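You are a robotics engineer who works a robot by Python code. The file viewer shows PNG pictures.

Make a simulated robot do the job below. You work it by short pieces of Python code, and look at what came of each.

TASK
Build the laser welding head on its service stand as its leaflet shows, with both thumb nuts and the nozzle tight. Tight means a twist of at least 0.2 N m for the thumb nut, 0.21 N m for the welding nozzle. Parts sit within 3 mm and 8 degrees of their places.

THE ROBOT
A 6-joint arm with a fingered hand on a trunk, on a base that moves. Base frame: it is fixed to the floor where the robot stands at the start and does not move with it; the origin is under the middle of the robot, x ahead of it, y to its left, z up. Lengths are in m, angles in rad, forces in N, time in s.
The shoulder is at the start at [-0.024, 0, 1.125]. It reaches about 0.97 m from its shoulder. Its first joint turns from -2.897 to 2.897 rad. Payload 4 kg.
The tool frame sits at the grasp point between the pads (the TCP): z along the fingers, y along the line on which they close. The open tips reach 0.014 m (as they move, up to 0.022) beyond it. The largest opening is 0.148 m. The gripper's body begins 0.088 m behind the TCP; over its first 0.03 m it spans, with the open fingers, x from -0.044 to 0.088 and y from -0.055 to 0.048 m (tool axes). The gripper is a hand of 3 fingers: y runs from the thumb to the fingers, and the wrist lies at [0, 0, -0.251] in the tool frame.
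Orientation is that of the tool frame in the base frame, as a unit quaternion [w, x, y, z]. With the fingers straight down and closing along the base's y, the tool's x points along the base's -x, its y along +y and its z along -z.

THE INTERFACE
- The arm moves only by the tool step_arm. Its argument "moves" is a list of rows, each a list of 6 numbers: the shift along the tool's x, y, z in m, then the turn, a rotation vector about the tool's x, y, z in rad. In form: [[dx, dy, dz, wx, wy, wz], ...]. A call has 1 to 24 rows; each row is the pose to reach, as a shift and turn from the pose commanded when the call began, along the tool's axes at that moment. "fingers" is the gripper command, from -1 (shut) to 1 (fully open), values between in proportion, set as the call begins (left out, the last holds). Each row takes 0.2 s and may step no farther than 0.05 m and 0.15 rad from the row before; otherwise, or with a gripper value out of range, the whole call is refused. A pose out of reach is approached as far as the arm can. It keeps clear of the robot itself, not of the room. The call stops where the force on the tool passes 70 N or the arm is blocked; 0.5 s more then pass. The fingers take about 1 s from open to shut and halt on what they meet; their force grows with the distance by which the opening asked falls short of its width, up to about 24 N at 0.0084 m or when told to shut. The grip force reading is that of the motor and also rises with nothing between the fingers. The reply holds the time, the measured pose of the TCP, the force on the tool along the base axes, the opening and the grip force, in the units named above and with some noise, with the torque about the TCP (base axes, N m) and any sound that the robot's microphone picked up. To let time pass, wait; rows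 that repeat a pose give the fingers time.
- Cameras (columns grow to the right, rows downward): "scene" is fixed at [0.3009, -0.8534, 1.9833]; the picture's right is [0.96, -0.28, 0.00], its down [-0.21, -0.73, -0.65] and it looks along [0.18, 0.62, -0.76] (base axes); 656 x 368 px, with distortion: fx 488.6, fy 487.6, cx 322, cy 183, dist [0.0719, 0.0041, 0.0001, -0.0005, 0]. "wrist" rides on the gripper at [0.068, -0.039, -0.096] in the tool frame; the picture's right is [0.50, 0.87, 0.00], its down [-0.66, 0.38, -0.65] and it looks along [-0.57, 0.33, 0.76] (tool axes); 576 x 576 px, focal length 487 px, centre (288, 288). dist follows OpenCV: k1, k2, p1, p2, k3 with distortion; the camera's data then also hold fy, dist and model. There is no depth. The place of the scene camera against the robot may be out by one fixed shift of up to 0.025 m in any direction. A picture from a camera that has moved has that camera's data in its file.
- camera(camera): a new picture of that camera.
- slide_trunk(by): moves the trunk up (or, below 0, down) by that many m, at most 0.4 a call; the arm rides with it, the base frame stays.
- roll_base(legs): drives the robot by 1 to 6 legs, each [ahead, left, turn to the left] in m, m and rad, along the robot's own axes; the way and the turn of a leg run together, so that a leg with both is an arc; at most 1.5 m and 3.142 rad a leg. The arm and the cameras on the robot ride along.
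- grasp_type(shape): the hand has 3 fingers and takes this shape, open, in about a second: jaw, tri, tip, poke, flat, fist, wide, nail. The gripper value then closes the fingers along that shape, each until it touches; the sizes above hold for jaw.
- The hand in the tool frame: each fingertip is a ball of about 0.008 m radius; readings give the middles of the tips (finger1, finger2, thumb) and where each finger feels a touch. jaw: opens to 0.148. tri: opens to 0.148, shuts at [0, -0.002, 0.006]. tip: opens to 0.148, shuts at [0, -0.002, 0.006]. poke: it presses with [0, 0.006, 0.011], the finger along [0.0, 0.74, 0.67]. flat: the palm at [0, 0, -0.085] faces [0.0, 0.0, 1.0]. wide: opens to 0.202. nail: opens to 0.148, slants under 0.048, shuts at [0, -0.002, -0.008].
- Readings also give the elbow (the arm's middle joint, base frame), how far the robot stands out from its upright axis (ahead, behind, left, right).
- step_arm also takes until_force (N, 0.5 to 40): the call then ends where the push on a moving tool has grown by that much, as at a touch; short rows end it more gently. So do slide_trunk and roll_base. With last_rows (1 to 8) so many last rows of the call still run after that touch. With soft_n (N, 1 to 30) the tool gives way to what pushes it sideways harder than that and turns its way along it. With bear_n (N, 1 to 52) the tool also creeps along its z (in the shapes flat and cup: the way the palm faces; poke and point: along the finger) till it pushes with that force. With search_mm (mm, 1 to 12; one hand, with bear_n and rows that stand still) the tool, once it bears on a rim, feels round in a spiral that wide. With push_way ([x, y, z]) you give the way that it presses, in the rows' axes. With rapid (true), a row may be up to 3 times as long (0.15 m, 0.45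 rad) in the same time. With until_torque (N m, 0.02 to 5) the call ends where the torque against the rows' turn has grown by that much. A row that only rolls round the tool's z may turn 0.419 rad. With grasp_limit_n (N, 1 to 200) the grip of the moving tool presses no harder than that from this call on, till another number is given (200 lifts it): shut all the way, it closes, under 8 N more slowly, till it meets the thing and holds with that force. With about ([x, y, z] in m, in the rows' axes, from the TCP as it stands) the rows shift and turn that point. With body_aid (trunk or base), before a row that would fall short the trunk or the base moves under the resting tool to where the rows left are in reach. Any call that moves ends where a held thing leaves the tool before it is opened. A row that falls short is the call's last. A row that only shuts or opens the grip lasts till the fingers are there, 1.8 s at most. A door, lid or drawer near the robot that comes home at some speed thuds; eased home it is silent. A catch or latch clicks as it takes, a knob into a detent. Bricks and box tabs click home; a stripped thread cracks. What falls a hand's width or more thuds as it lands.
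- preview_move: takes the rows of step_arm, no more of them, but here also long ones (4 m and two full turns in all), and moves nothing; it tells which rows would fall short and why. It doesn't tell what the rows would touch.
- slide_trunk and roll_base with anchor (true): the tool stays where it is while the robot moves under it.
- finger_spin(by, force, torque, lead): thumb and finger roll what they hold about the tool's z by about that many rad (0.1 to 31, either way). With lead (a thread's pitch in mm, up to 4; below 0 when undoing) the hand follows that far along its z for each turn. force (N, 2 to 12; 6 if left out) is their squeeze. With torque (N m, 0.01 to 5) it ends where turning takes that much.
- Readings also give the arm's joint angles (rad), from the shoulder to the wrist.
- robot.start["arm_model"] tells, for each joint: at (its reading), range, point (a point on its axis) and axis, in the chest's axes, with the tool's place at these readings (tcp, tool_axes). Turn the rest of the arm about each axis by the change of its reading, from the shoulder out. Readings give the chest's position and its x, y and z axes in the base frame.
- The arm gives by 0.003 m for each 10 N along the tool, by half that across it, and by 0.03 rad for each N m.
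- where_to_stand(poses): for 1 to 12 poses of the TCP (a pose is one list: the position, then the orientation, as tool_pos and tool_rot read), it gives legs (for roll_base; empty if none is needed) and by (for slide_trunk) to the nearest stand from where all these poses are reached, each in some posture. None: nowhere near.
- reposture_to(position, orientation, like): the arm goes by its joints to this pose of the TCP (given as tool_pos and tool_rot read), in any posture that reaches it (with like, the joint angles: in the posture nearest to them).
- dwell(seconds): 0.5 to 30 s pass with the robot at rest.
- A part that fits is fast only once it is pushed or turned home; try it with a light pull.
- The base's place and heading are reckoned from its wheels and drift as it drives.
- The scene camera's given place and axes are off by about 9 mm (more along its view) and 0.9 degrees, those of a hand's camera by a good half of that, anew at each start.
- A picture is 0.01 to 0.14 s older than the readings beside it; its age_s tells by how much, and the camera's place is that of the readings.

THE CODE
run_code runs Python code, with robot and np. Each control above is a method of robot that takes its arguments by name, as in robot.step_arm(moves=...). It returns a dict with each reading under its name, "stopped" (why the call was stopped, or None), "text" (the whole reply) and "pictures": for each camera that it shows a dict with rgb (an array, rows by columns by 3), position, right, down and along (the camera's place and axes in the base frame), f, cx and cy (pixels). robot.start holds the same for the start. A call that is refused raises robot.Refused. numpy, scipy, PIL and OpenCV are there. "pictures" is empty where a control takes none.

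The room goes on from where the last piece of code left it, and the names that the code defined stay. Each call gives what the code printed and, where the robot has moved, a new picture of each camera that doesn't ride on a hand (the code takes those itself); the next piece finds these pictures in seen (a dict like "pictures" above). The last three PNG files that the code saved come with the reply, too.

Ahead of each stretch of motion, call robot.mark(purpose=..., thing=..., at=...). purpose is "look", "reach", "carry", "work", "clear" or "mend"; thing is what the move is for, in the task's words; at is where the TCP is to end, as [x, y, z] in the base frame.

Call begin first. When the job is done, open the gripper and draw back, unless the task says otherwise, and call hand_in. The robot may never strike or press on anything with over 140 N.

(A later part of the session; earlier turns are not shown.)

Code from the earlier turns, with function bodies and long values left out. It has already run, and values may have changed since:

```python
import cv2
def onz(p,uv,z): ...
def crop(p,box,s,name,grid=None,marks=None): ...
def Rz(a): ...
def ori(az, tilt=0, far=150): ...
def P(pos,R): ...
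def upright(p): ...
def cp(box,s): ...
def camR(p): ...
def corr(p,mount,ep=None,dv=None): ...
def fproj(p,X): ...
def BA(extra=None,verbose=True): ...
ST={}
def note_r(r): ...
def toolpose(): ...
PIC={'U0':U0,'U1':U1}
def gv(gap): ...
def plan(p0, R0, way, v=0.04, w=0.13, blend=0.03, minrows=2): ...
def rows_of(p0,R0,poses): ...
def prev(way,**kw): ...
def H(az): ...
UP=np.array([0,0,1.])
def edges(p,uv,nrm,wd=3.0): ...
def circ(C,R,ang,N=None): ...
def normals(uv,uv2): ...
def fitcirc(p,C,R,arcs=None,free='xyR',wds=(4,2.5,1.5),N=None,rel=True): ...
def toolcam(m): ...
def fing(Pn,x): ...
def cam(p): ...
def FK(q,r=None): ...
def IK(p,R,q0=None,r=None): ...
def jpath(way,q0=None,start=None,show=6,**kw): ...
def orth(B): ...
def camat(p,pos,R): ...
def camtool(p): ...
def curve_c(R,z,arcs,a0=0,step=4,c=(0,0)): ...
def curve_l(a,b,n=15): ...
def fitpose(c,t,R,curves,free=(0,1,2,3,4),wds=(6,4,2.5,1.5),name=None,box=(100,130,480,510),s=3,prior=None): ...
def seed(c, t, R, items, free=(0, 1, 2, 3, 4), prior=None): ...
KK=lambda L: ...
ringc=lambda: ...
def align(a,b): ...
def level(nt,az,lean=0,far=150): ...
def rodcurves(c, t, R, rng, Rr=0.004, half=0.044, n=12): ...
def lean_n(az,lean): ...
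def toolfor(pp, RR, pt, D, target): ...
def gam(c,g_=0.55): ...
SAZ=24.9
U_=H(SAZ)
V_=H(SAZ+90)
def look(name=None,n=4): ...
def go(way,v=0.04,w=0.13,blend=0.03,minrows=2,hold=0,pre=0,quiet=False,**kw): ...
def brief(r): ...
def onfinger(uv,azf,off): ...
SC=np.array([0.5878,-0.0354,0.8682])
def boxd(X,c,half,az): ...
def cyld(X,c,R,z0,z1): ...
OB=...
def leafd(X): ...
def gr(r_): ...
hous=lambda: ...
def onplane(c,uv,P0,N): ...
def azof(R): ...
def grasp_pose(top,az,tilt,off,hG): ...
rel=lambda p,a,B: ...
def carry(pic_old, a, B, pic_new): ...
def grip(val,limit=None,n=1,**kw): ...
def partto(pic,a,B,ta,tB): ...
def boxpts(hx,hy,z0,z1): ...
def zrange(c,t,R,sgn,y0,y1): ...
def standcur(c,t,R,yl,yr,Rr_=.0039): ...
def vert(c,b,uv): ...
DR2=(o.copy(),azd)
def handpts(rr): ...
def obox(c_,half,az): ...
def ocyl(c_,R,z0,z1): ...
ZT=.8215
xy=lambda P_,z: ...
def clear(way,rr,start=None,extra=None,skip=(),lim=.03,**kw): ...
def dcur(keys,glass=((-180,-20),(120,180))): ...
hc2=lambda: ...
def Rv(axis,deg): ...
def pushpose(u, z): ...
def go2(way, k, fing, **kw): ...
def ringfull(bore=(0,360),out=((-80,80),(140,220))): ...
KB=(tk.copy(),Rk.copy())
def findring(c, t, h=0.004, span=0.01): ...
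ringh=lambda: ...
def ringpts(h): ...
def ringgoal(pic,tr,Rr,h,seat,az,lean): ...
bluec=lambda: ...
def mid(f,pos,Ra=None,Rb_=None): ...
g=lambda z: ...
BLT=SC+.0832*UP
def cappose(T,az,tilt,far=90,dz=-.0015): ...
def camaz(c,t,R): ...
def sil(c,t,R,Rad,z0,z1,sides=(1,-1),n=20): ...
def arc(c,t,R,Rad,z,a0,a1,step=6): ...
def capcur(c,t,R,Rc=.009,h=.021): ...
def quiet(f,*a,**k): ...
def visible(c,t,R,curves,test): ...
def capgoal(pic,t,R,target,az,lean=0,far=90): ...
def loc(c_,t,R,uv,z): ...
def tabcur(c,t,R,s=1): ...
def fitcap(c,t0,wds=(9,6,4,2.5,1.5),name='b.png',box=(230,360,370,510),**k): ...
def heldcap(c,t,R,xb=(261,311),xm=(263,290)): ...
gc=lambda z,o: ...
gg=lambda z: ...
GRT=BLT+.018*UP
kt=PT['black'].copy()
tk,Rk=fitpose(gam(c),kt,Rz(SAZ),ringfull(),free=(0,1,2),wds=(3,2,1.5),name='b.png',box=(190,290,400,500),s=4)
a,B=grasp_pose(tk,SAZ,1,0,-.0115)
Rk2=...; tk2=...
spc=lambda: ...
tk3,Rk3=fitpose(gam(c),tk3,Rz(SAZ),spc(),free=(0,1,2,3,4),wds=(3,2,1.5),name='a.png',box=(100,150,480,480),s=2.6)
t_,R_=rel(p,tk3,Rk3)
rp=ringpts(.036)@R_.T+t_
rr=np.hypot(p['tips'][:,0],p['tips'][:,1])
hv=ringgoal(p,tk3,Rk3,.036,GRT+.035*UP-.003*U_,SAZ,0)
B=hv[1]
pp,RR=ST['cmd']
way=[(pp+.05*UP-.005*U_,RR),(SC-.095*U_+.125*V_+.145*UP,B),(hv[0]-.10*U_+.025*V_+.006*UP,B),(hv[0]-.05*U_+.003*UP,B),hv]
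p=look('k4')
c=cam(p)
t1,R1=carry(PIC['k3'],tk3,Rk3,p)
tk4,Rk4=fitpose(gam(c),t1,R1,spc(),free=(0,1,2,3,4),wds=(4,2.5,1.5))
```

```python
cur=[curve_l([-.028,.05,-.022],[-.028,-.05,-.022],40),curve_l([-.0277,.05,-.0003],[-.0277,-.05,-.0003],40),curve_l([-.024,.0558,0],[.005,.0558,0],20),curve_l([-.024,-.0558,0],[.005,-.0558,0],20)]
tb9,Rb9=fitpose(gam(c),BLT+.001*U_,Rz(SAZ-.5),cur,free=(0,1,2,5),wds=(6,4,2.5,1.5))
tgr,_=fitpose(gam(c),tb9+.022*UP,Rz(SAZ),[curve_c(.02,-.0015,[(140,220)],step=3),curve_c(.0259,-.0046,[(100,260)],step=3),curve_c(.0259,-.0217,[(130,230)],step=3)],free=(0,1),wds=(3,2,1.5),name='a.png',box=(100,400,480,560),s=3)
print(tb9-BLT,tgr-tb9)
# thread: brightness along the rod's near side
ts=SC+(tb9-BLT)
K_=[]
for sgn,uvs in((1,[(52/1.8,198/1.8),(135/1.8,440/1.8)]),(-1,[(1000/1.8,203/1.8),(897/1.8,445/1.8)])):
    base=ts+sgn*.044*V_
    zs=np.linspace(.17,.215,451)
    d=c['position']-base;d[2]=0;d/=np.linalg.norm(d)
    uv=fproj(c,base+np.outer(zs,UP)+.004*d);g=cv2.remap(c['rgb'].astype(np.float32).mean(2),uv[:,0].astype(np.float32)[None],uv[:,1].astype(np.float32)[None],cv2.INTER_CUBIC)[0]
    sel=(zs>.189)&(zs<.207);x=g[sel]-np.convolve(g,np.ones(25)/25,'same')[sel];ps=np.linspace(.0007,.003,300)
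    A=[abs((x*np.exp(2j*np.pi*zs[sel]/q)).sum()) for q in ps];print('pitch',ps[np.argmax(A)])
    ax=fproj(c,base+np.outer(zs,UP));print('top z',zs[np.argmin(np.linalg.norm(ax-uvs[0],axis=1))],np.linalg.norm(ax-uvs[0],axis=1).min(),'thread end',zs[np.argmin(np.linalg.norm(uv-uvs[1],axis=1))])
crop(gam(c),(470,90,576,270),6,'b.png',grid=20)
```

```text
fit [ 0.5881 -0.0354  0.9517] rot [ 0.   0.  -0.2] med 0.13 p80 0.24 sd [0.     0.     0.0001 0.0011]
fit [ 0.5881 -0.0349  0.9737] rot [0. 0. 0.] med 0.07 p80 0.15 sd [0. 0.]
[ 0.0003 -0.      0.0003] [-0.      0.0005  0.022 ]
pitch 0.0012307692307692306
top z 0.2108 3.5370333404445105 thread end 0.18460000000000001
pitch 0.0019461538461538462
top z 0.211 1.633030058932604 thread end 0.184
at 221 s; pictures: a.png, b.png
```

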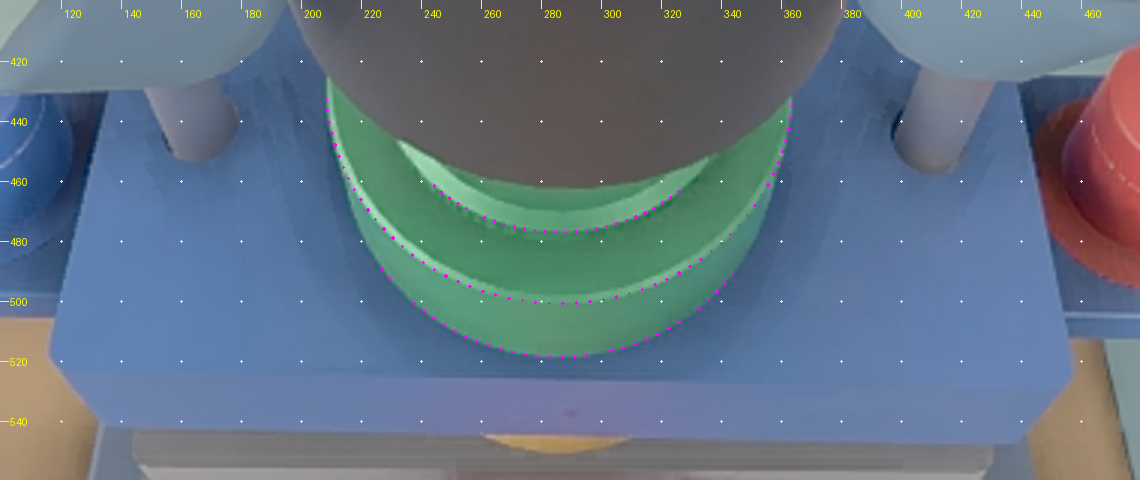

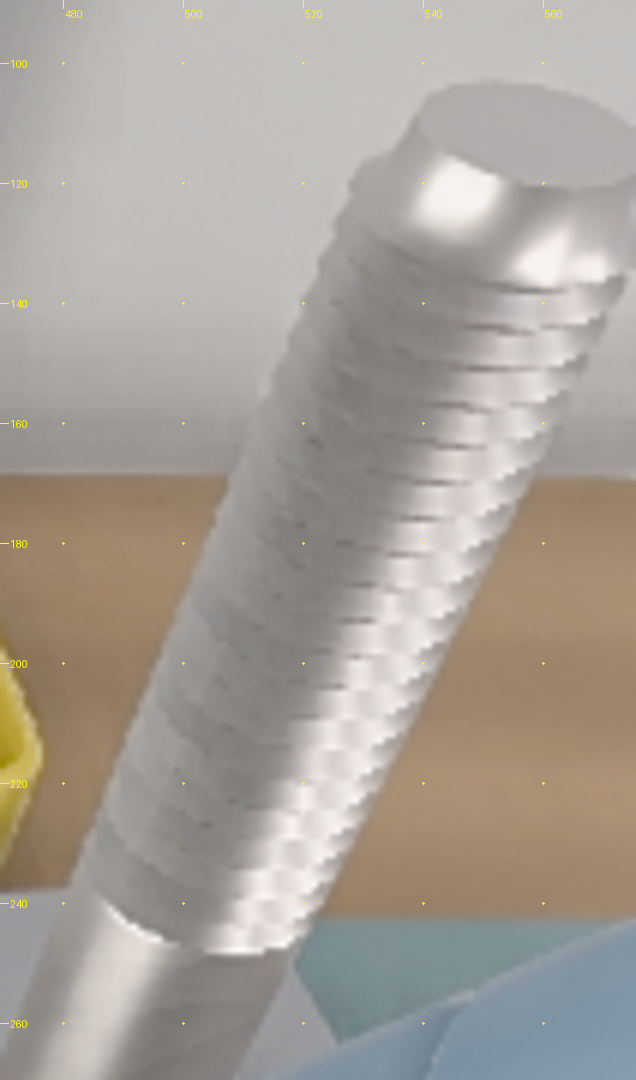

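```python
seat=tgr-.004*UP
gg=lambda z:ringgoal(p,tk4,Rk4,.036,seat+z*UP,SAZ,0)
clear([gg(.02),gg(.01),gg(0)],rr,lim=.015)
r=go([gg(.024),gg(.009)],v=.011,blend=.006)
r=go([gg(-.0025)],v=.004,until_force=5)
p=look('k5');c=cam(p)
t1,R1=carry(PIC['k4'],tk4,Rk4,p)
tk5,Rk5=fitpose(gam(c),t1,R1,spc(),free=(0,1,2,3,4),wds=(4,2.5,1.5))
tb10,Rb10=fitpose(gam(c),tb9,Rb9,cur,free=(0,1,2,5),wds=(6,4,2.5,1.5),name='a.png',box=(0,150,576,576),s=2)
print('spacer top over block',(Rb10.T@(tk5-tb10)*1000).round(1),Rk5[:,2])
```

```text
clear {'rodL': (6, 'f12', 2.0), 'rodR': (6, 'th0', 2.0), 'greenC': (14, 'f10', 2.0)}
t: 221.8 | tool_pos: [0.5873, -0.0361, 1.0086] | force: [0.4, 1.4, -1.5] | moment: [0.02, 0.0, 0.02] | finger_gap: 0.0476 | finger_force: 9.8 | fingertips: [[0.0276, 0.016, 0.0052], [-0.0276, 0.0151, 0.0061], [-0.0001, -0.0306, 0.0049]] | touch: [[0.0223, 0.0147, 0.0057], [-0.023, 0.0122, 0.0054], [0.0012, -0.0243, 0.0052]] | joint angles: [-0.478, 0.264, 0.0, 1.909, -0.098, 0.833, -0.946]
  err mm [-0.5 -0.2  0.6] deg [ 0.11 -0.13  0.05]
t: 222.8 | tool_pos: [0.5884, -0.0345, 0.9997] | force: [-0.2, 0.4, 3.4] | moment: [0.02, 0.04, -0.04] | finger_gap: 0.0481 | finger_force: 9.9 | fingertips: [[0.0272, 0.0152, 0.005], [-0.0276, 0.0151, 0.0061], [-0.0001, -0.0306, 0.0049]] | touch: [[0.022, 0.0136, 0.0058], [-0.0227, 0.0124, 0.0058], [0.0005, -0.0245, 0.0051]] | joint angles: [-0.478, 0.281, 0.0, 1.916, -0.099, 0.808, -0.944]
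  err mm [0.1 0.8 2.5] deg [ 0.13 -0.15  0.03]
fit [ 0.5874 -0.0337  1.0055] rot [0.04 0.54 0.  ] med 0.14 p80 0.32 sd [0.0001 0.0001 0.0001 0.0029 0.0032]
fit [ 0.5876 -0.0342  0.9518] rot [ 0.    0.   -0.04] med 0.12 p80 0.26 sd [0.     0.     0.0001 0.001 ]
spacer top over block [ 0.   0.5 53.7] [0.0062 0.0012 1.    ]
at 223 s; pictures: scene, a.png
```

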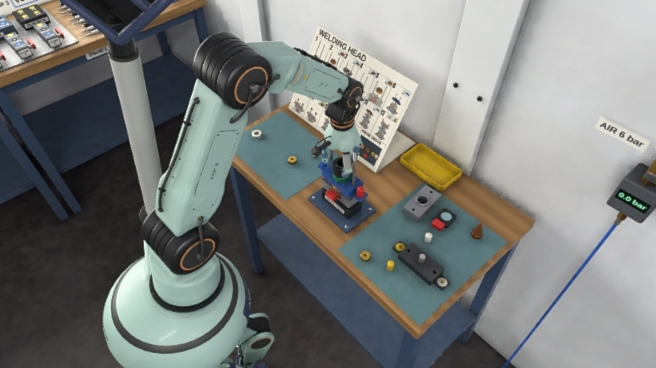

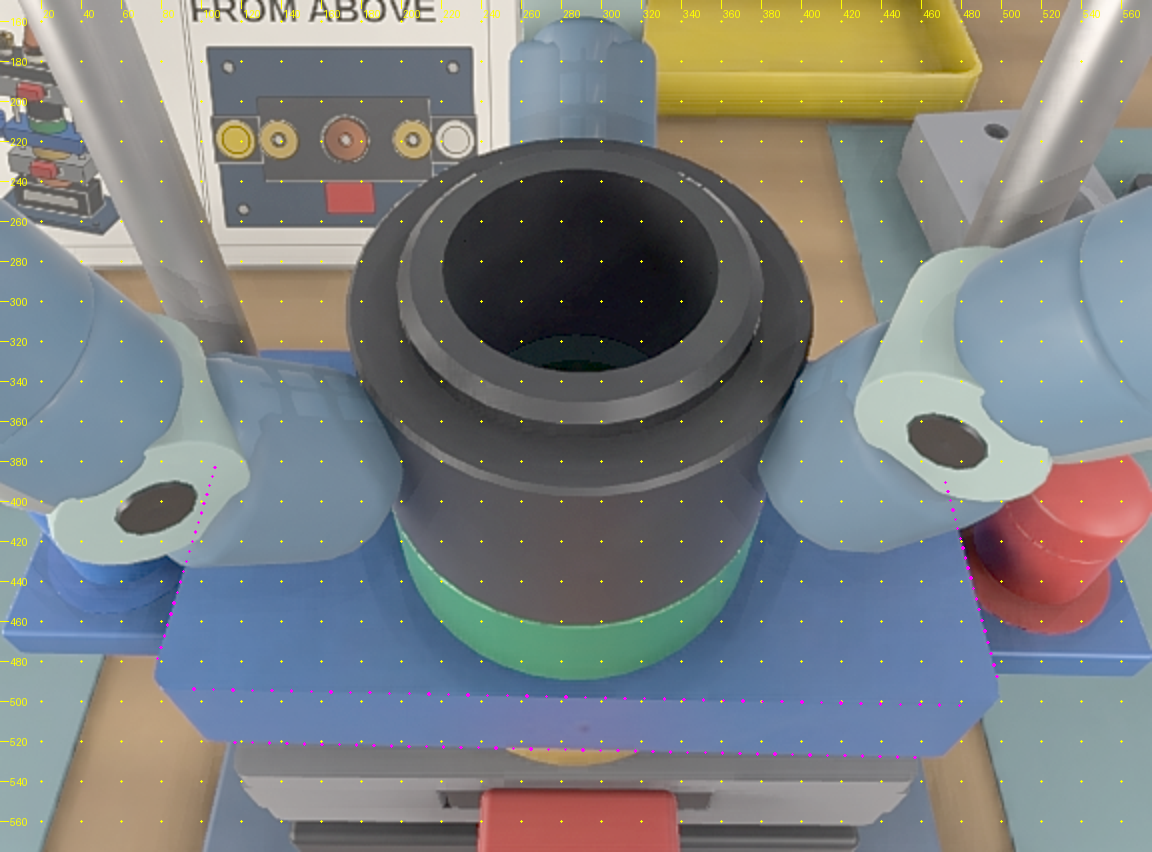

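```python
SPT=BLT+.050*UP
OB['spS']=ocyl(BLT,.026,BLT[2],SPT[2]);OB['spC']=ocyl(BLT,.02,BLT[2],SPT[2]+.004)
am=robot.start['arm_model'];print([j['range'] for j in am['joints']] if isinstance(am,dict) and 'joints' in am else am)
G1=np.array([.809,-.1095,ZT+.028]);H2=SPT+.028*UP
print(DR2,KB)
for k in('g3','g4','g5','g6'):print(k,PIC[k]['tips'].round(4).tolist())
for nm,az,tl,off,q0 in(('std',120.5,0,.0168,-2.8),('std',120.5,5,.0168,-2.8),('rev',-59.5,2,.0295,.2)):
    a,B=grasp_pose(G1,az,tl,off,-.013);q,e,ok=IK(a,B,np.array([-.2,.9,0,1.3,0,.8,q0]));print(nm,tl,q.round(2),ok,e);clear([],.0565 if nm=='std' else .069,start=(a,B))
a,B=grasp_pose(H2,SAZ+180,2,.0295,-.013);q,e,ok=IK(a,B,np.array([-.5,.3,0,1.9,0,.8,2.2]));print(q.round(2),ok);clear([],[.007,.062,.008],start=(a,B),lim=.06)
```

```text
{'at': [-0.49131, -0.15865, 0.0, 1.85738, -0.06458, 1.32575, -1.06727], 'range': [[-2.86234, 2.86234], [-1.46608, 2.05949], [0.0, 0.0], [0.03491, 2.56563], [-2.86234, 2.86234], [-2.00713, 2.00713], [-3.00197, 3.00197]], 'point': [[0.03, 0.0, -0.1675], [0.03, 0.0, 0.0], [0.0144, -0.0084, 0.1109], [0.0109, -0.0102, 0.3757], [0.1119, 0.0438, 0.3993], [0.3175, 0.1538, 0.3693], [0.3267, 0.1538, 0.2999]], 'axis': [[0.0, 0.0, -1.0], [-0.4717, 0.8817, 0.0], [0.0, 0.0, 0.0], [-0.4717, 0.8817, 0.0], [0.8745, 0.4679, -0.1276], [-0.478, 0.876, -0.064], [0.1327, 0.0, -0.9912]], 'slides': [False, False, False, False, False, False, False], 'tcp': [0.3507, 0.1538, 0.1208], 'tool_axes': [[-0.9912, 0.0002, -0.1327], [0.0002, 1.0, 0.0], [0.1327, 0.0, -0.9912]]}
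(array([ 0.8327, -0.1847,  0.8336]), np.float64(29.0770190335444)) (array([ 0.7246, -0.2926,  0.8433]), array([[ 0.9078, -0.4195,  0.    ],
       [ 0.4195,  0.9078,  0.    ],
       [ 0.    ,  0.    ,  1.    ]]))
g3 [[0.0266, 0.0159, 0.007], [-0.0477, 0.0281, 0.0063], [0.0007, -0.0315, 0.0061]]
g4 [[0.0191, 0.0062, 0.0038], [-0.0465, 0.0268, 0.006], [-0.0005, -0.0237, 0.0048]]
g5 [[0.0191, 0.0062, 0.0038], [-0.0465, 0.0268, 0.006], [-0.0005, -0.0237, 0.0048]]
g6 [[0.0191, 0.0062, 0.0038], [-0.0465, 0.0268, 0.006], [-0.0005, -0.0237, 0.0048]]
std 0 [-0.18  0.98  0.    1.07 -0.03  0.97 -2.96] True 4.1411888150849704e-08
clear {'g1': (4, 'f20', 0.0)}
std 5 [-0.14  1.    0.    1.01  0.07  1.03 -3.05] False 4.881968337137658e-08
clear {'g1': (4, 'f20', 0.0), 'whitecap': (29, 'f10', 0.0)}
rev 2 [-0.26  0.93  0.    1.18 -0.09  0.9   0.3 ] True 1.9174212655506455e-08
clear {'g1': (2, 'f20', 0.0)}
[-0.47  0.34  0.    1.74 -0.07  0.98  2.17] True
clear {'rodL': (31, 'palm', 0.0), 'rodR': (31, 'palm', 0.0), 'blueS': (57, 'f10', 0.0), 'blueC': (54, 'f10', 0.0), 'greenS': (39, 'f10', 0.0), 'greenC': (37, 'f10', 0.0), 'spS': (8, 'f10', 0.0), 'spC': (8, 'f10', 0.0)}
at 223 s; pictures: none, as the robot has not moved
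```

```python
OB['dr2']=obox(DR2[0]*[1,1,0]+H(DR2[1])*.0255+UP*(ZT+.0055),(.0255,.0225,.0055),DR2[1]);OB['dr2h']=obox(DR2[0]*[1,1,0]-H(DR2[1])*.0105+UP*(ZT+.0075),(.0105,.0155,.0075),DR2[1])
p0,R0=ST['cmd']
a,B=grasp_pose(G1,120.5,-3,.0168,-.0135);hv=a+.062*UP
w1=[(p0+.05*UP-.004*U_,R0),(p0+.115*UP-.008*U_,R0)]
w2=[(p0+.125*UP-.08*V_+.02*U_,ori(SAZ+22,0,150)),(hv+.09*UP+[-.04,-.005,0],ori(108,-3,150)),(hv,B)]
jpath(w1+w2);clear(w1+w2,.044,lim=.04);clear([(a,B)],.0565,start=(hv,B),lim=.04)
print(IK(a,B,np.array([-.2,.9,0,1.3,0,.8,-2.8]))[0].round(2))
pv=robot.preview_move(moves=rows_of(p0,R0,w1+w2+[(a,B)]));print(pv['text'])
```

```text
rows 19 bad 0 min|j5| 0.81 max step [0.06 0.08 0.   0.06 0.01 0.1  0.19] end [-0.2   0.87  0.    1.1  -0.09  1.03 -2.91]
clear {'rodL': (6, 'f12', 0.0), 'rodR': (7, 'palm', 0.0), 'g1': (38, 'f20', 19.0), 'blueS': (32, 'f10', 0.0), 'blueC': (35, 'th0', 0.0), 'bcapS': (35, 'f10', 0.0), 'rcapS': (36, 'th0', 0.0), 'greenS': (20, 'th0', 0.0), 'greenC': (22, 'th0', 0.0), 'spS': (9, 'th0', 0.0), 'spC': (15, 'th0', 0.0)}
clear {'g1': (4, 'f20', 1.5), 'whitecap': (31, 'f10', 2.0), 'dr2': (9, 'th0', 2.0), 'dr2h': (9, 'f10', 2.0)}
[-0.19  0.97  0.    1.1  -0.09  0.93 -2.91]
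every row is in reach
fingertips at the last pose, as now bent (base frame): [[0.802, -0.153, 0.837], [0.802, -0.099, 0.834], [0.848, -0.125, 0.837]]
at 223 s; pictures: scene
```

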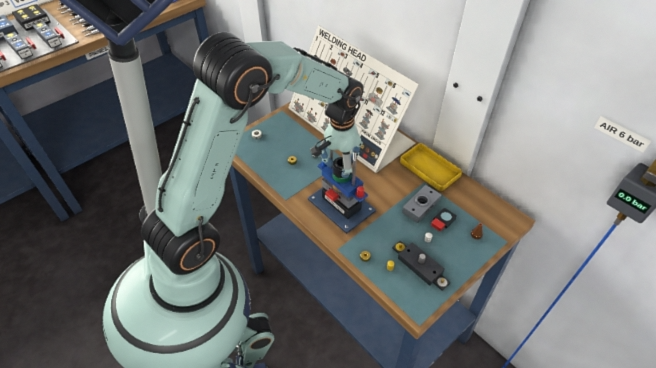

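```python
robot.mark(purpose='clear',thing='black spacer',at=w1[-1][0].tolist())
r=grip(gr(.043),limit=200)
r=go(w1,v=.028,blend=.01)
pq=look('k6')
robot.mark(purpose='reach',thing='second grey housing',at=a.tolist())
r=go(w2,v=.036,w=.14,fingers=gr(.0565))
p=look('h1');c=cam(p)
crop(gam(cam(pq)),(0,0,576,576),1.6,'b.png',grid=40)
crop(gam(c),(0,0,576,576),1.8,'a.png',grid=40,marks=fproj(c,np.vstack([k[0] for k in hous()])@Rz(120.5).T+G1))
```

```text
t: 224.8 | tool_pos: [0.5883, -0.0345, 0.9999] | force: [-0.2, 1.2, -0.5] | mean force: [-0.21, -0.04, 0.37] | moment: [0.0, -0.01, -0.01] | finger_gap: 0.0702 | finger_force: 0.1 | fingertips: [[0.0369, 0.0219, 0.0056], [-0.0373, 0.0212, 0.0055], [0.0, -0.0431, 0.0056]] | joint angles: [-0.478, 0.279, 0.0, 1.916, -0.101, 0.81, -0.944]
t: 226.5 | tool_pos: [0.5804, -0.036, 1.1121] | force: [-0.7, 0.5, -0.2] | moment: [0.05, 0.04, 0.02] | finger_gap: 0.0703 | finger_force: 0.1 | fingertips: [[0.0369, 0.0219, 0.0056], [-0.0373, 0.0212, 0.0055], [0.0, -0.0431, 0.0056]] | joint angles: [-0.497, 0.119, 0.0, 1.789, -0.086, 1.098, -0.955]
  err mm [ 0.2  0.4 -1. ] deg [-0.14 -0.07 -0.04]
t: 229.9 | tool_pos: [0.8182, -0.1254, 0.9019] | force: [-0.2, 0.2, 0.5] | moment: [0.0, 0.0, -0.01] | finger_gap: 0.0949 | finger_force: 0.1 | fingertips: [[0.0489, 0.0272, 0.0065], [-0.0489, 0.0285, 0.0054], [-0.0004, -0.057, 0.0054]] | joint angles: [-0.194, 0.874, 0.0, 1.096, -0.086, 1.026, -2.915]
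  err mm [-0.  -1.3 -2.2] deg [-0.05 -0.02 -0.19]
at 230 s; pictures: scene, b.png, a.png
```

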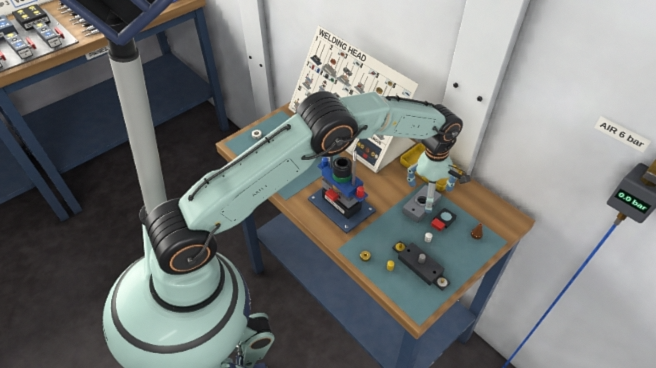

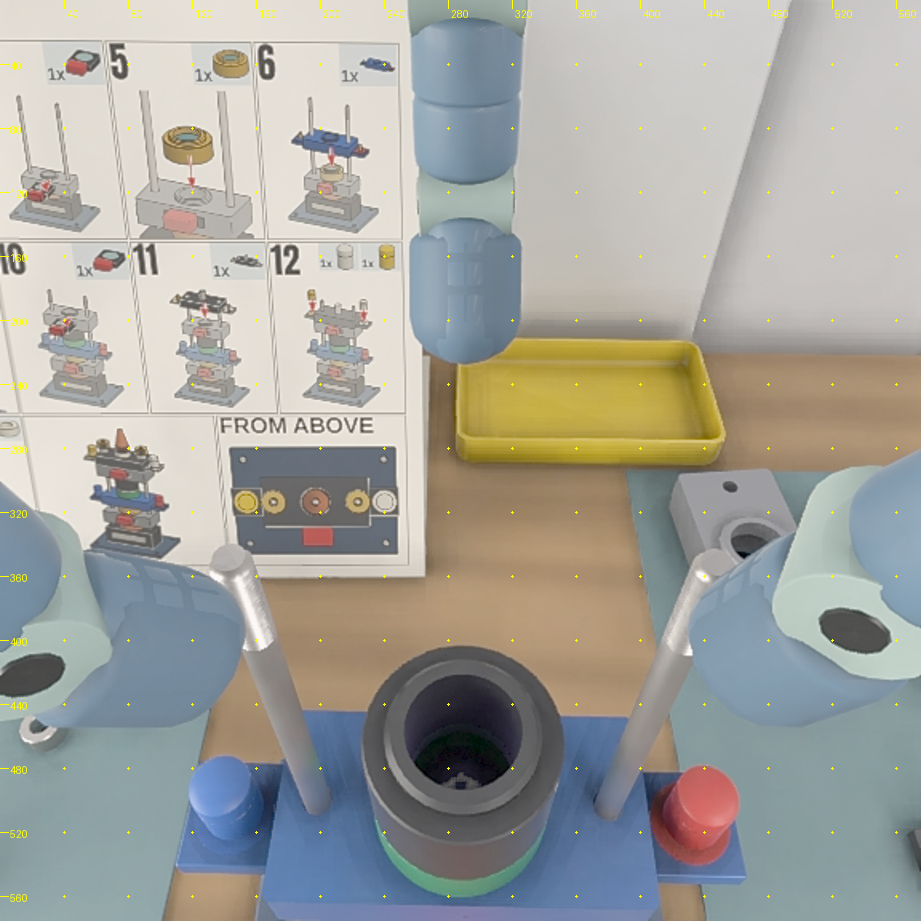

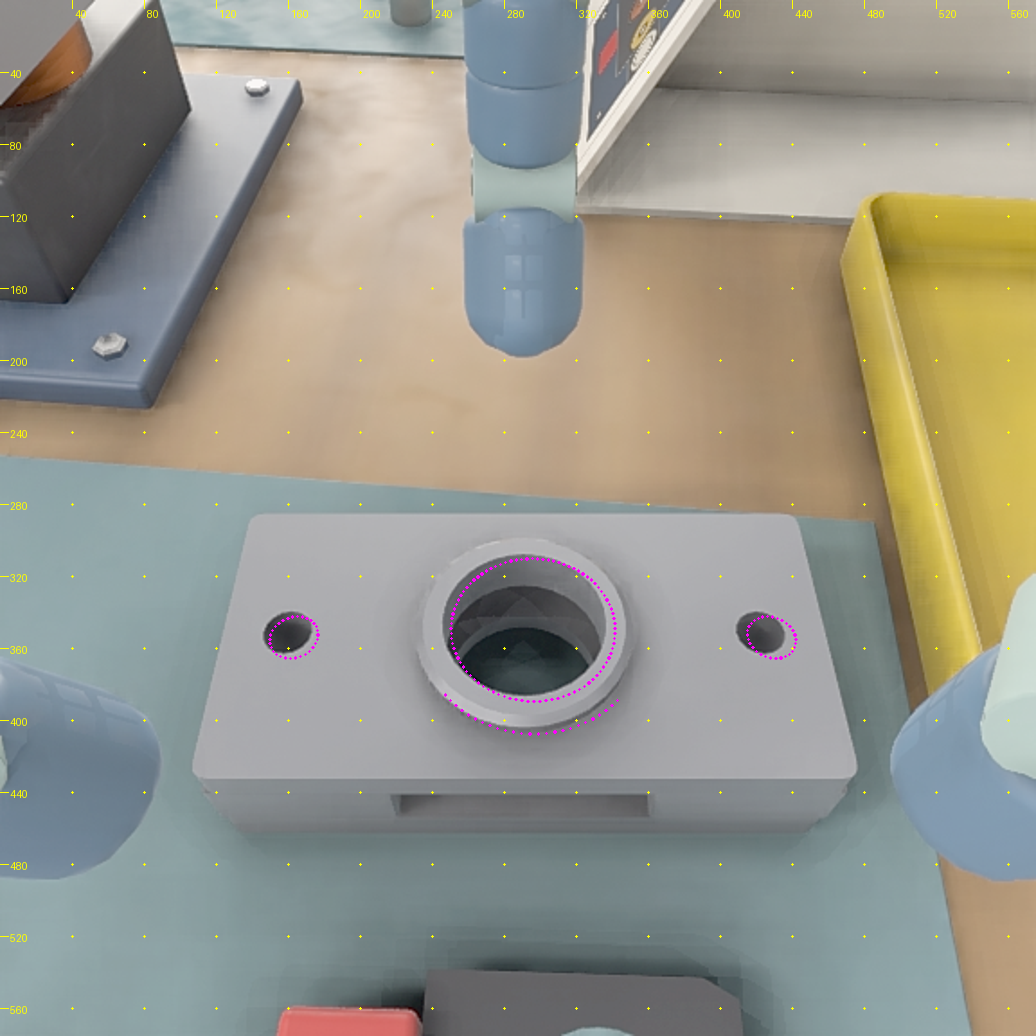

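```python
th,Rh=fitpose(c,G1,Rz(120.5),hous(),free=(0,1,2,5),wds=(8,5,2.5,1.5))
print(th-G1,azof(Rh))
print('tray',onz(c,(505,300),ZT+.018),Rh.T@(onz(c,(505,300),ZT+.018)-th),Rh.T@(onz(c,(520,380),ZT)-th),'drawer',Rh.T@(onz(c,(300,540),ZT+.011)-th))
a,B=grasp_pose(th,azof(Rh),-3,.0168,-.0135)
print(IK(a,B,np.array(ST['r']['joint angles']))[0].round(3))
r=go([(a+.028*UP+.001*Rh[:,0],B),(a,B)],v=.016,blend=.01)
p=look('h2');c=cam(p)
th2,Rh2=fitpose(c,th,Rh,hous(),free=(0,1,2,5),wds=(8,5,2.5,1.5),name='a.png',box=(0,100,576,500),s=2)
print(rel(p,th2,Rh2)[0],B.T@(th-a))
```

```text
fit [ 0.807  -0.1091  0.8488] rot [ 0.    0.   -0.02] med 0.1 p80 0.19 sd [0.     0.0001 0.0001 0.0009]
[-0.002   0.0004 -0.0007] 120.48385357191081
tray [ 0.8639 -0.0433  0.8395] [ 0.0278 -0.0824 -0.0093] [ 0.0031 -0.0879 -0.0273] drawer [-0.0541 -0.0025 -0.0163]
[-0.196  0.96   0.     1.111 -0.094  0.925 -2.903]
t: 231.4 | tool_pos: [0.8158, -0.1229, 0.8423] | force: [-0.3, 0.3, -0.7] | moment: [0.01, 0.01, 0.0] | finger_gap: 0.0949 | finger_force: 0.0 | fingertips: [[0.0489, 0.0272, 0.0065], [-0.0489, 0.0285, 0.0054], [-0.0004, -0.057, 0.0054]] | joint angles: [-0.194, 0.963, 0.0, 1.101, -0.093, 0.932, -2.904]
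  err mm [ 0.9 -0.4  1. ] deg [-0.07  0.03 -0.09]
fit [ 0.808  -0.1098  0.8494] rot [ 0.    0.   -0.02] med 0.17 p80 0.3 sd [0.     0.0001 0.0001 0.0009]
[-0.0139  0.0075 -0.0082] [-0.0139  0.008  -0.0084]
at 231 s; pictures: scene, a.png
```

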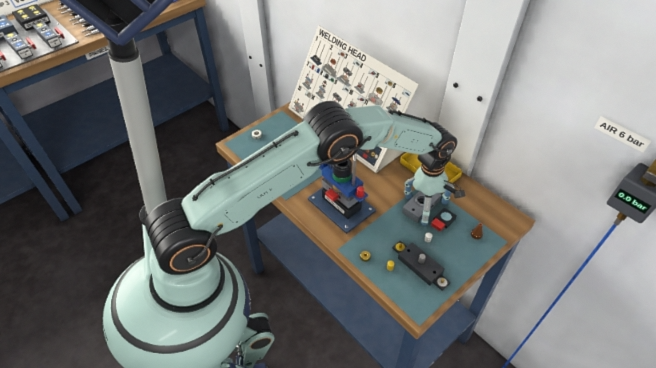

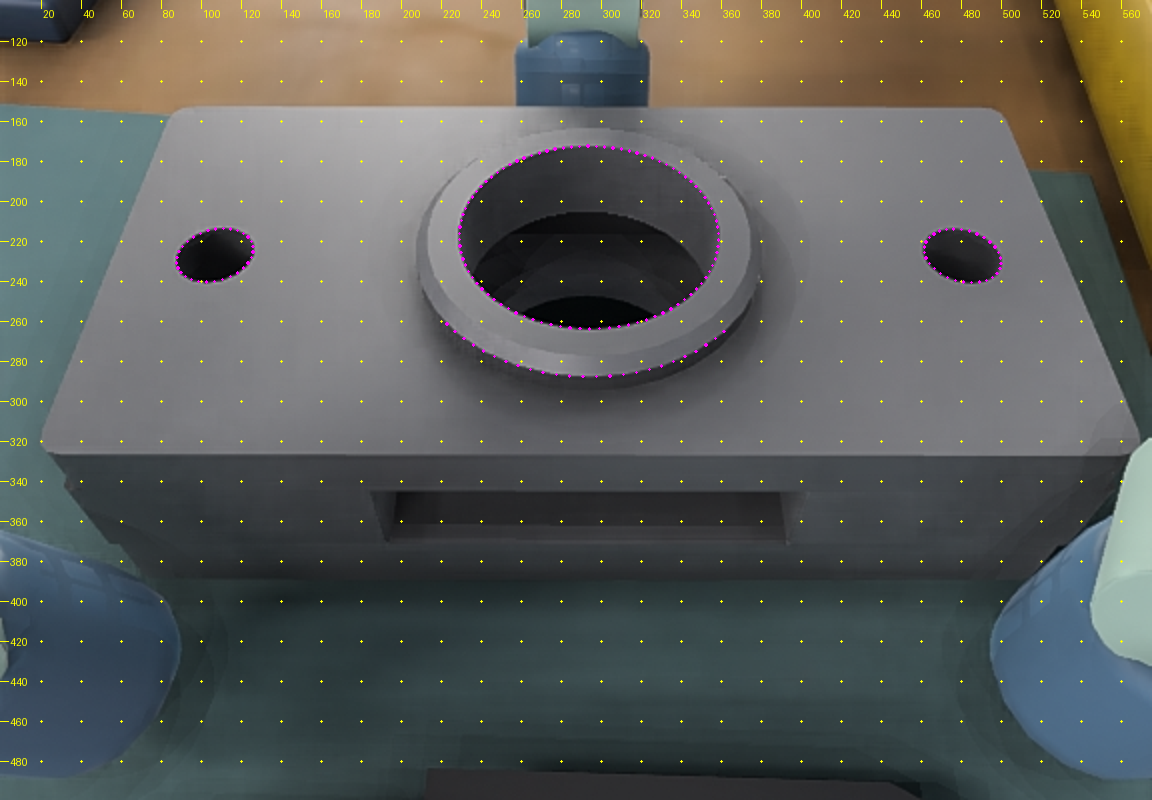

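```python
r=grip(-1,limit=10)
p=look('h3');c=cam(p)
th3,Rh3=fitpose(c,th2,Rh2,hous(),free=(0,1,2,3,4,5),wds=(8,5,2.5,1.5),name='a.png',box=(0,100,576,500),s=2)
print(rel(p,th3,Rh3)[0],Rh3[:,2],azof(Rh3),th3-th2)
```

```text
t: 233.3 | tool_pos: [0.8158, -0.1233, 0.8425] | force: [0.1, -0.7, 0.4] | mean force: [0.16, -0.04, -0.23] | moment: [0.03, 0.02, 0.02] | finger_gap: 0.0676 | finger_force: 0.1 | fingertips: [[0.0311, 0.0177, 0.0058], [-0.0446, 0.0265, 0.0064], [0.0, -0.0388, 0.0063]] | touch: [[0.0249, 0.0204, 0.0052], [-0.0391, 0.022, 0.0067], -] | joint angles: [-0.194, 0.962, 0.0, 1.101, -0.093, 0.932, -2.904]
fit [ 0.808  -0.1098  0.8493] rot [ 0.05 -0.01  0.05] med 0.14 p80 0.28 sd [0.     0.0001 0.0001 0.0016 0.0022 0.0018]
[-0.0143  0.0074 -0.0079] [0.0009 0.0003 1.    ] 120.51718175657736 [-0.      0.0001 -0.0001]
at 233 s; pictures: scene, a.png
```

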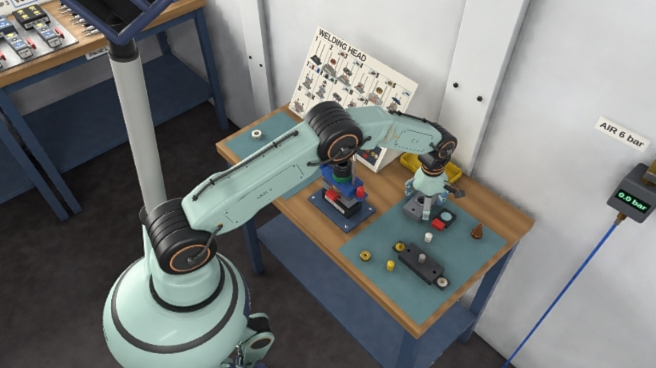

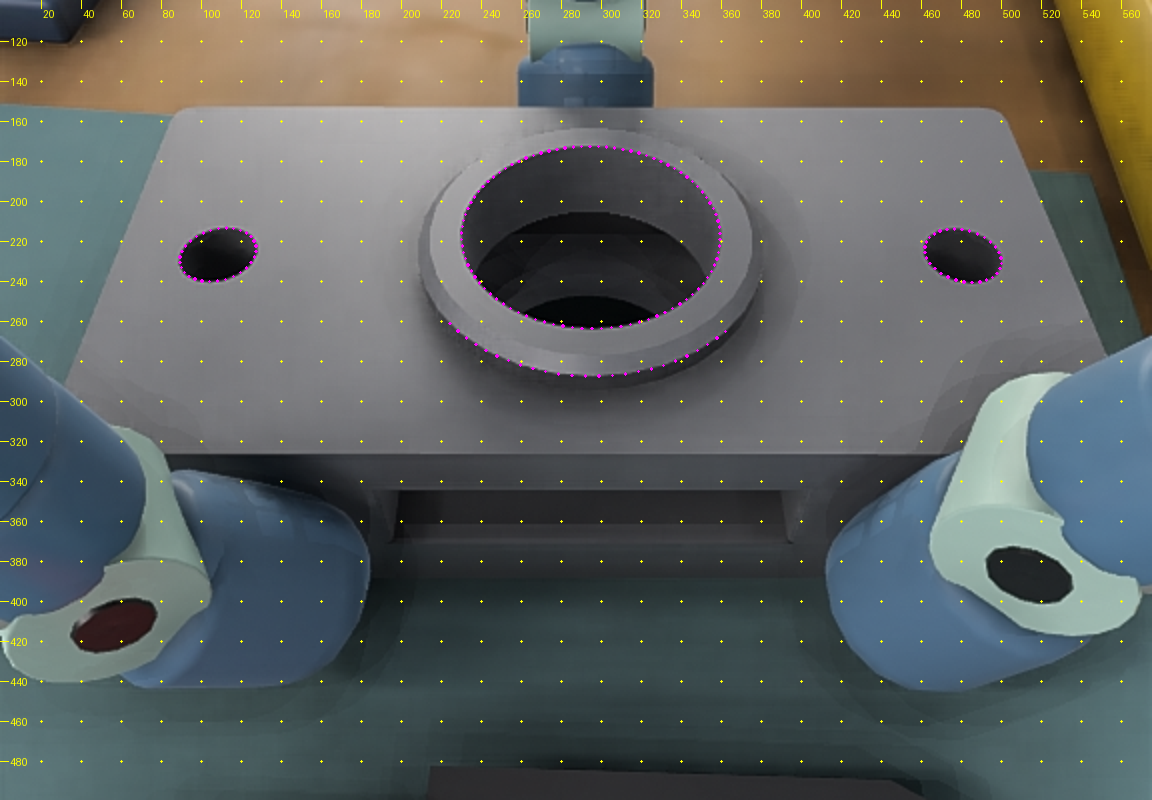

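```python
r=grip(-1,limit=15,n=2)
p=look('h3');c=cam(p)
th3,Rh3=fitpose(c,th2,Rh2,hous(),free=(0,1,2,3,4,5),wds=(12,8,5,2.5,1.5),name='a.png',box=(0,100,576,500),s=2)
print(rel(p,th3,Rh3)[0],Rh3[:,2],azof(Rh3),th3-th2)
```

```text
t: 234.2 | tool_pos: [0.816, -0.1229, 0.8422] | force: [0.1, 0.3, -0.6] | mean force: [0.05, -1.07, 0.11] | moment: [0.03, 0.06, -0.04] | finger_gap: 0.0561 | finger_force: 15.1 | fingertips: [[0.0217, 0.0059, 0.0033], [-0.0443, 0.0259, 0.0054], [-0.0001, -0.0293, 0.0038]] | touch: [[0.018, 0.0087, 0.0048], [-0.0392, 0.0234, 0.0066], [-0.0041, -0.0258, 0.0039]] | joint angles: [-0.194, 0.963, 0.0, 1.101, -0.091, 0.93, -2.904]
fit [ 0.8074 -0.1079  0.8502] rot [0.05 1.55 2.19] med 0.16 p80 0.27 sd [0.0001 0.0001 0.0001 0.0016 0.0022 0.0019]
[-0.0158  0.0082 -0.0092] [-0.0134  0.0235  0.9996] 122.65941324542798 [-0.0006  0.0019  0.0008]
at 234 s; pictures: scene, a.png
```

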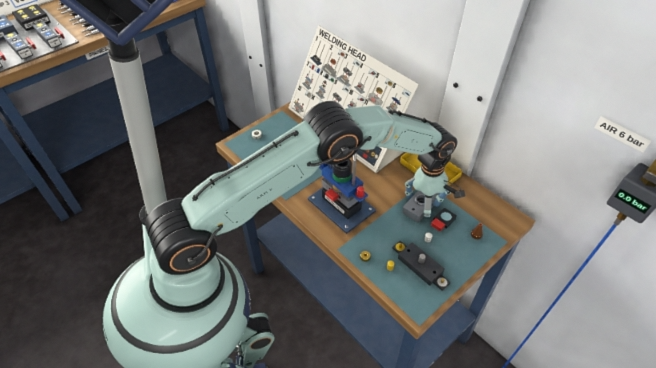

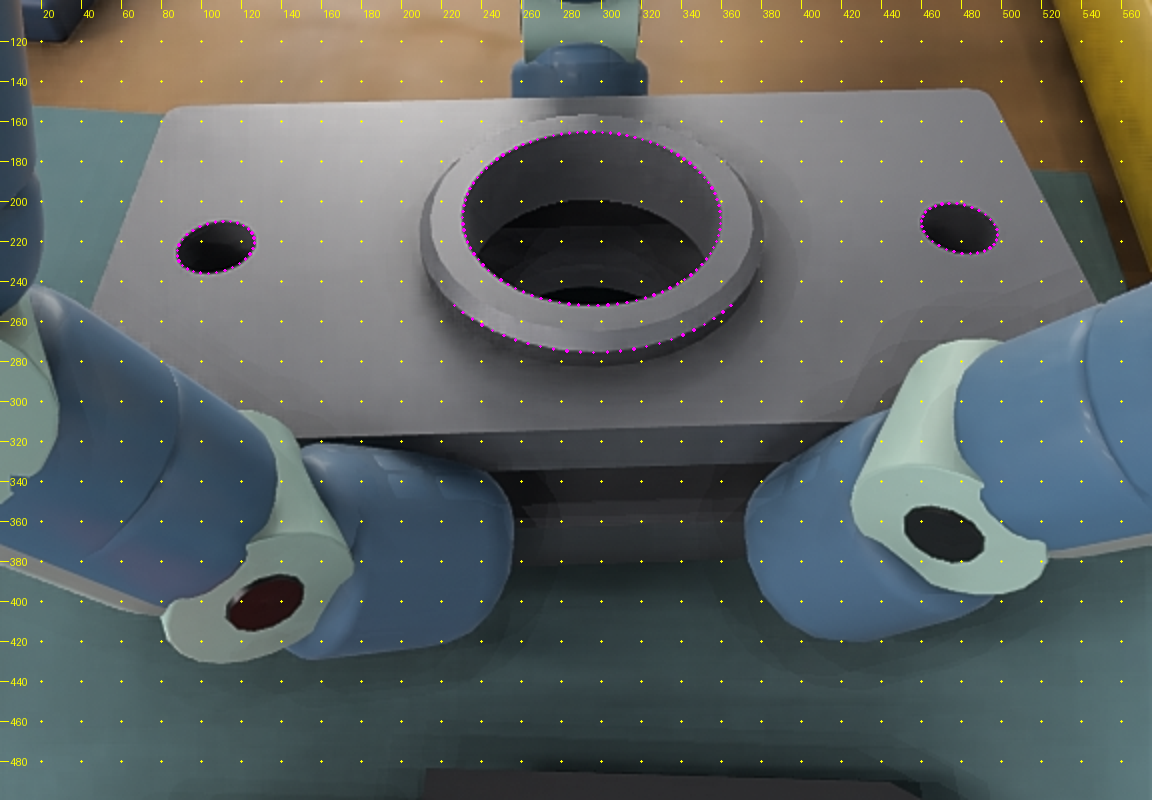

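```python
OB.pop('g1',None)
t_,R_=rel(p,th3,Rh3);bp=boxpts(.028,.056,-.028,0)@R_.T+t_
Hh=SC+UP*(1.0795-SC[2]+.035+.028)-.015*U_
hp,hR=partto(p,th3,Rh3,Hh,Rz(SAZ))
pp,RR=ST['cmd']
way=[(pp+.05*UP,RR),mid(.45,[.75,-.14,1.05],RR,hR),mid(.85,[.63,-.10,1.14],RR,hR),(hp,hR)]
jpath(way);clear(way,[.022,.052,.029],extra=bp,lim=.05)
robot.mark(purpose='carry',thing='second grey housing',at=partto(p,th3,Rh3,H2,Rz(SAZ))[0].tolist())
r=go(way,v=.035,w=.12)
p=look('h4');c=cam(p)
t1,R1=carry(PIC['h3'],th3,Rh3,p)
th4,Rh4=fitpose(c,t1,R1,hous(),free=(0,1,2,3,4,5),wds=(8,5,2.5,1.5))
print(rel(p,th4,Rh4)[0],t_,Rh4[:,2],azof(Rh4))
crop(gam(c),(0,0,576,576),1.8,'a.png',grid=40,marks=np.vstack([fproj(c,SC+s*.044*V_+UP*z) for s in(1,-1) for z in np.linspace(0,.2113,12)]+[fproj(c,np.vstack([k[0] for k in hous()])@Rh4.T+th4)]))
```

```text
rows 17 bad 0 min|j5| 0.93 max step [0.06 0.06 0.   0.08 0.   0.04 0.18] end [-0.5   0.06  0.    1.8  -0.07  1.19 -0.92]
clear {'rodL': (35, 'part', 17.0), 'rodR': (18, 'part', 12.25), 'dr2': (15, 'th0', 0.0), 'dr2h': (21, 'f10', 0.0)}
t: 238.2 | tool_pos: [0.5566, -0.048, 1.1347] | force: [-0.1, 0.7, -2.9] | moment: [-0.01, 0.05, -0.01] | finger_gap: 0.0536 | finger_force: 14.9 | fingertips: [[0.0194, 0.0048, 0.0022], [-0.0449, 0.0263, 0.0056], [-0.0002, -0.0239, 0.0028]] | touch: [[0.0156, 0.0077, 0.0086], [-0.0413, 0.0245, 0.0062], [-0.0038, -0.0243, -0.002]] | joint angles: [-0.494, 0.063, 0.0, 1.798, -0.066, 1.187, -0.93]
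  err mm [-0.2 -0.8  0.6] deg [-0.01 -0.09  0.12]
fit [ 0.5755 -0.0427  1.1434] rot [-1.46  1.59  0.14] med 0.14 p80 0.26 sd [0.0001 0.     0.0001 0.0014 0.0023 0.0019]
[-0.0177  0.0086 -0.0092] [-0.0158  0.0082 -0.0092] [0.0128 0.0352 0.9993] 25.141185777950962
at 238 s; pictures: scene, a.png
```

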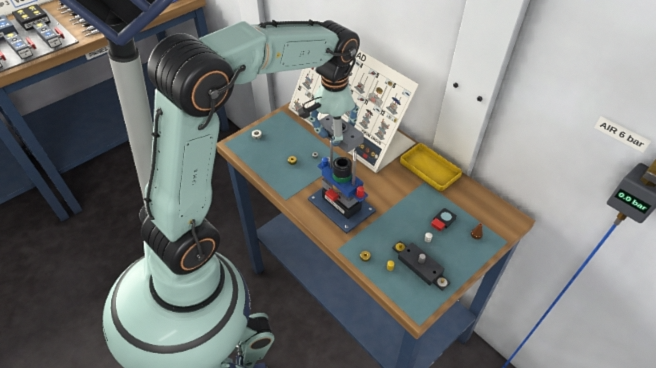

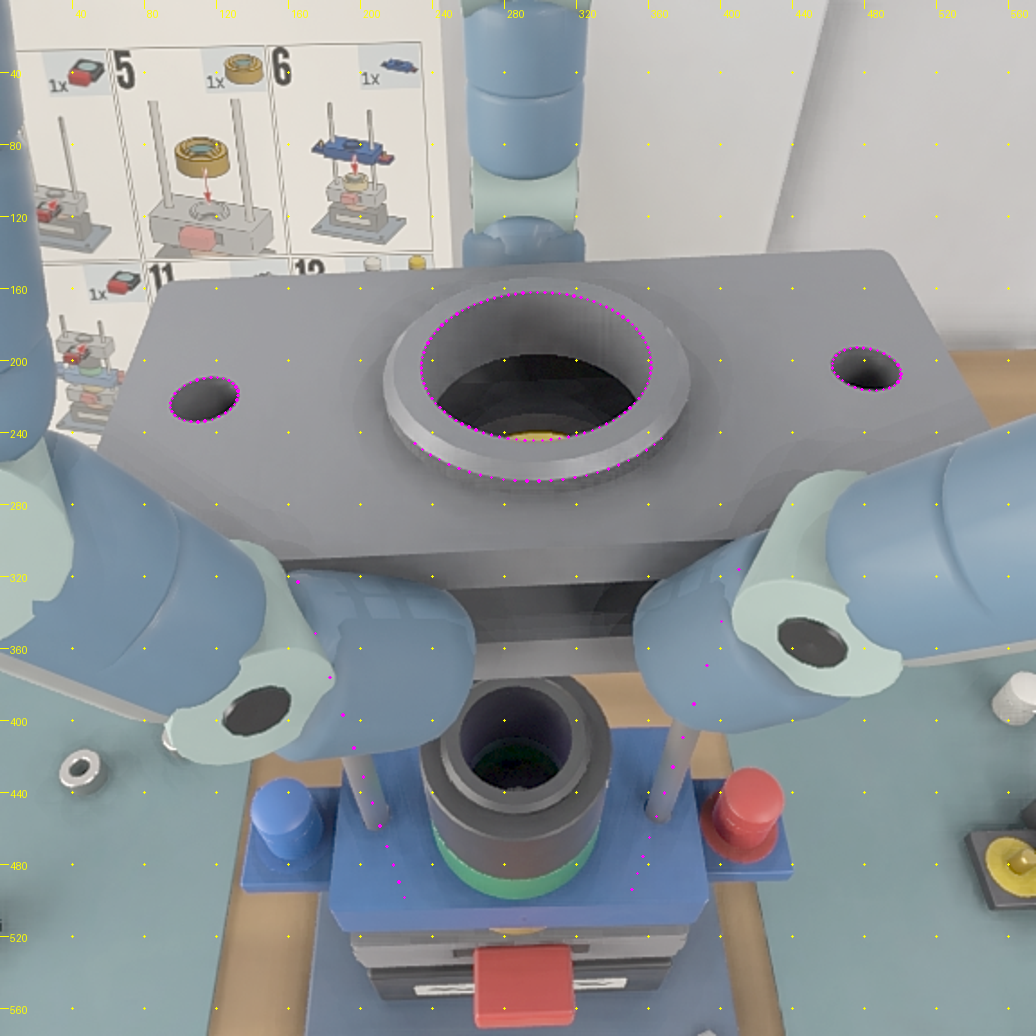

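```python
zb=.0832
def stackcur(c,t,R,yl,yr):
    return standcur(c,t,R,[yl],[yr])+[curve_l([-.028,.05,zb-.022],[-.028,-.05,zb-.022],30),curve_l([-.0277,.05,zb-.0003],[-.0277,-.05,zb-.0003],30),curve_l([-.024,.0558,zb],[.01,.0558,zb],12),curve_l([-.024,-.0558,zb],[.02,-.0558,zb],12),curve_l([.0277,-.033,zb],[.0277,-.04,zb],6),
      curve_c(.0148,zb+.054,[(60,340)]),curve_c(.0259,zb+.018,[(130,230)]),curve_c(.0259,zb+.0003,[(130,230)]),curve_c(.02,zb+.0525,[(130,230)])]
ts,Rs=fitpose(gam(c),SC,Rz(SAZ),stackcur(c,SC,Rz(SAZ),(424,452),(408,450)),free=(0,1,2,5),wds=(4,2.5,1.5))
print('fixed tilt tips',ts+Rs@[0,0,.2113],azof(Rs))
ts,Rs=fitpose(gam(c),ts,Rs,stackcur(c,ts,Rs,(424,452),(408,450)),free=(0,1,2,3,4,5),wds=(2.5,1.5),prior=[.003,.003,.003,.005,.005,.02],name='a.png',box=(130,360,450,540),s=3.5)
print('tips',ts+Rs@[0,0,.2113],Rs[:,2],azof(Rs))
```

```text
fit [ 0.5871 -0.035   0.8702] rot [ 0.    0.   -1.89] med 0.17 p80 0.37 sd [0.0001 0.0001 0.0002 0.0029]
fixed tilt tips [ 0.5871 -0.035   1.0815] 23.00522593808616
fit [ 0.5873 -0.036   0.8703] rot [-0.47  0.05  0.68] med 0.17 p80 0.32 sd [0.0001 0.0002 0.0002 0.0012 0.0013 0.0021]
tips [ 0.5868 -0.0344  1.0816] [-0.0024  0.0079  1.    ] 23.688612546153703
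at 238 s; pictures: a.png
```

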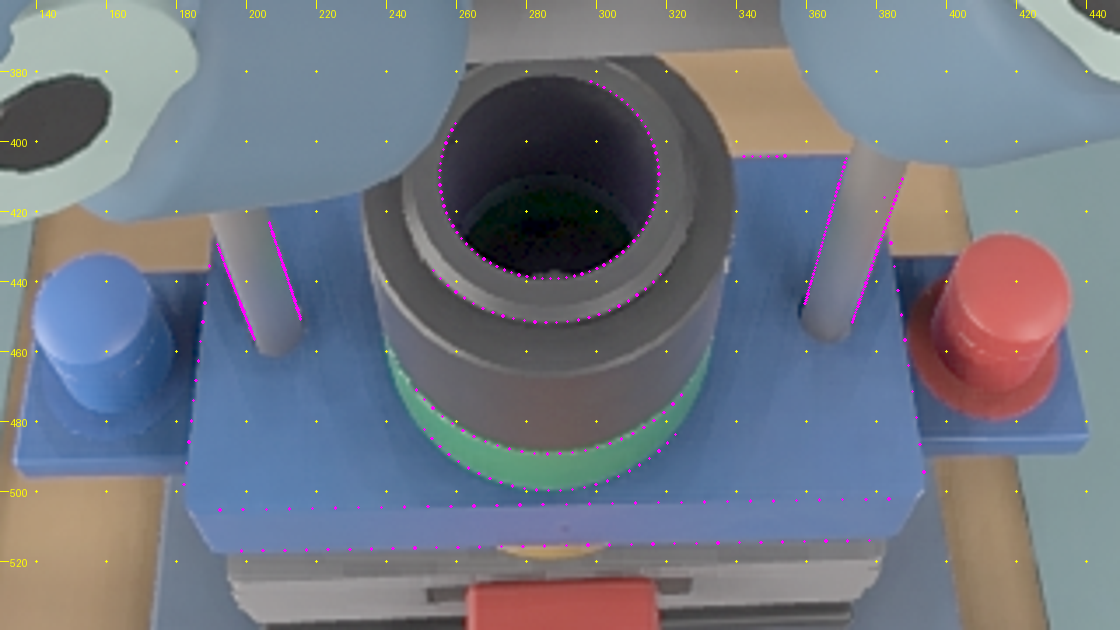

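```python
tips=np.array([.587,-.0347,1.0812]);Bst=Rz(24.6)
g=lambda z:partto(p,th4,Rh4,np.array([tips[0],tips[1],z]),Bst)
r=go([g(tips[2]+.028+.016),g(tips[2]+.028+.006)],v=.011,w=.04,blend=.008)
r=go([g(tips[2]+.028-.012)],v=.004,until_force=3)
print(r['stopped'])
if not r['stopped']:
    r=go([g(ts[2]+.1612-.004)],v=.006,until_force=7)
p5=look('h5');c=cam(p5)
t1,R1=carry(PIC['h4'],th4,Rh4,p5);print(t1-SC,R1[:,2])
crop(gam(c),(0,0,576,576),1.8,'a.png',grid=40)
```

```text
t: 239.7 | tool_pos: [0.5687, -0.0403, 1.1061] | force: [0.5, -0.7, -3.8] | moment: [-0.02, 0.09, -0.03] | finger_gap: 0.0537 | finger_force: 15.1 | fingertips: [[0.0189, 0.0047, 0.0038], [-0.0449, 0.0263, 0.0056], [0.0004, -0.025, 0.0031]] | touch: [[0.0153, 0.0079, 0.0098], [-0.0412, 0.0243, 0.0061], [-0.0053, -0.0248, -0.0016]] | joint angles: [-0.48, 0.106, 0.0, 1.822, -0.042, 1.093, -0.946]
  err mm [ 1.1 -0.1 -0.2] deg [-0.15  0.1   0.41]
t: 241.2 | tool_pos: [0.5693, -0.0396, 1.0976] | force: [-0.2, -0.9, -3.1] | moment: [-0.04, 0.04, -0.07] | finger_gap: 0.0537 | finger_force: 14.9 | fingertips: [[0.0191, 0.005, 0.0014], [-0.0449, 0.0263, 0.0056], [0.0004, -0.025, 0.0031]] | touch: [[0.0149, 0.0064, 0.0091], [-0.0409, 0.0244, 0.0057], [-0.0051, -0.0244, -0.001]] | joint angles: [-0.48, 0.115, 0.0, 1.836, -0.042, 1.07, -0.944] | stopped in row 5: the force on the tool changed by as much as was asked; the commanded pose now lies on the row's line, as far along as the tool got
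  err mm [1.3 0.5 9.8] deg [-0.27  0.11  0.2 ]
stopped in row 5: the force on the tool changed by as much as was asked; the commanded pose now lies on the row's line, as far along as the tool got
[0.0001 0.001  0.2387] [0.0019 0.0046 1.    ]
at 241 s; pictures: scene, a.png
```

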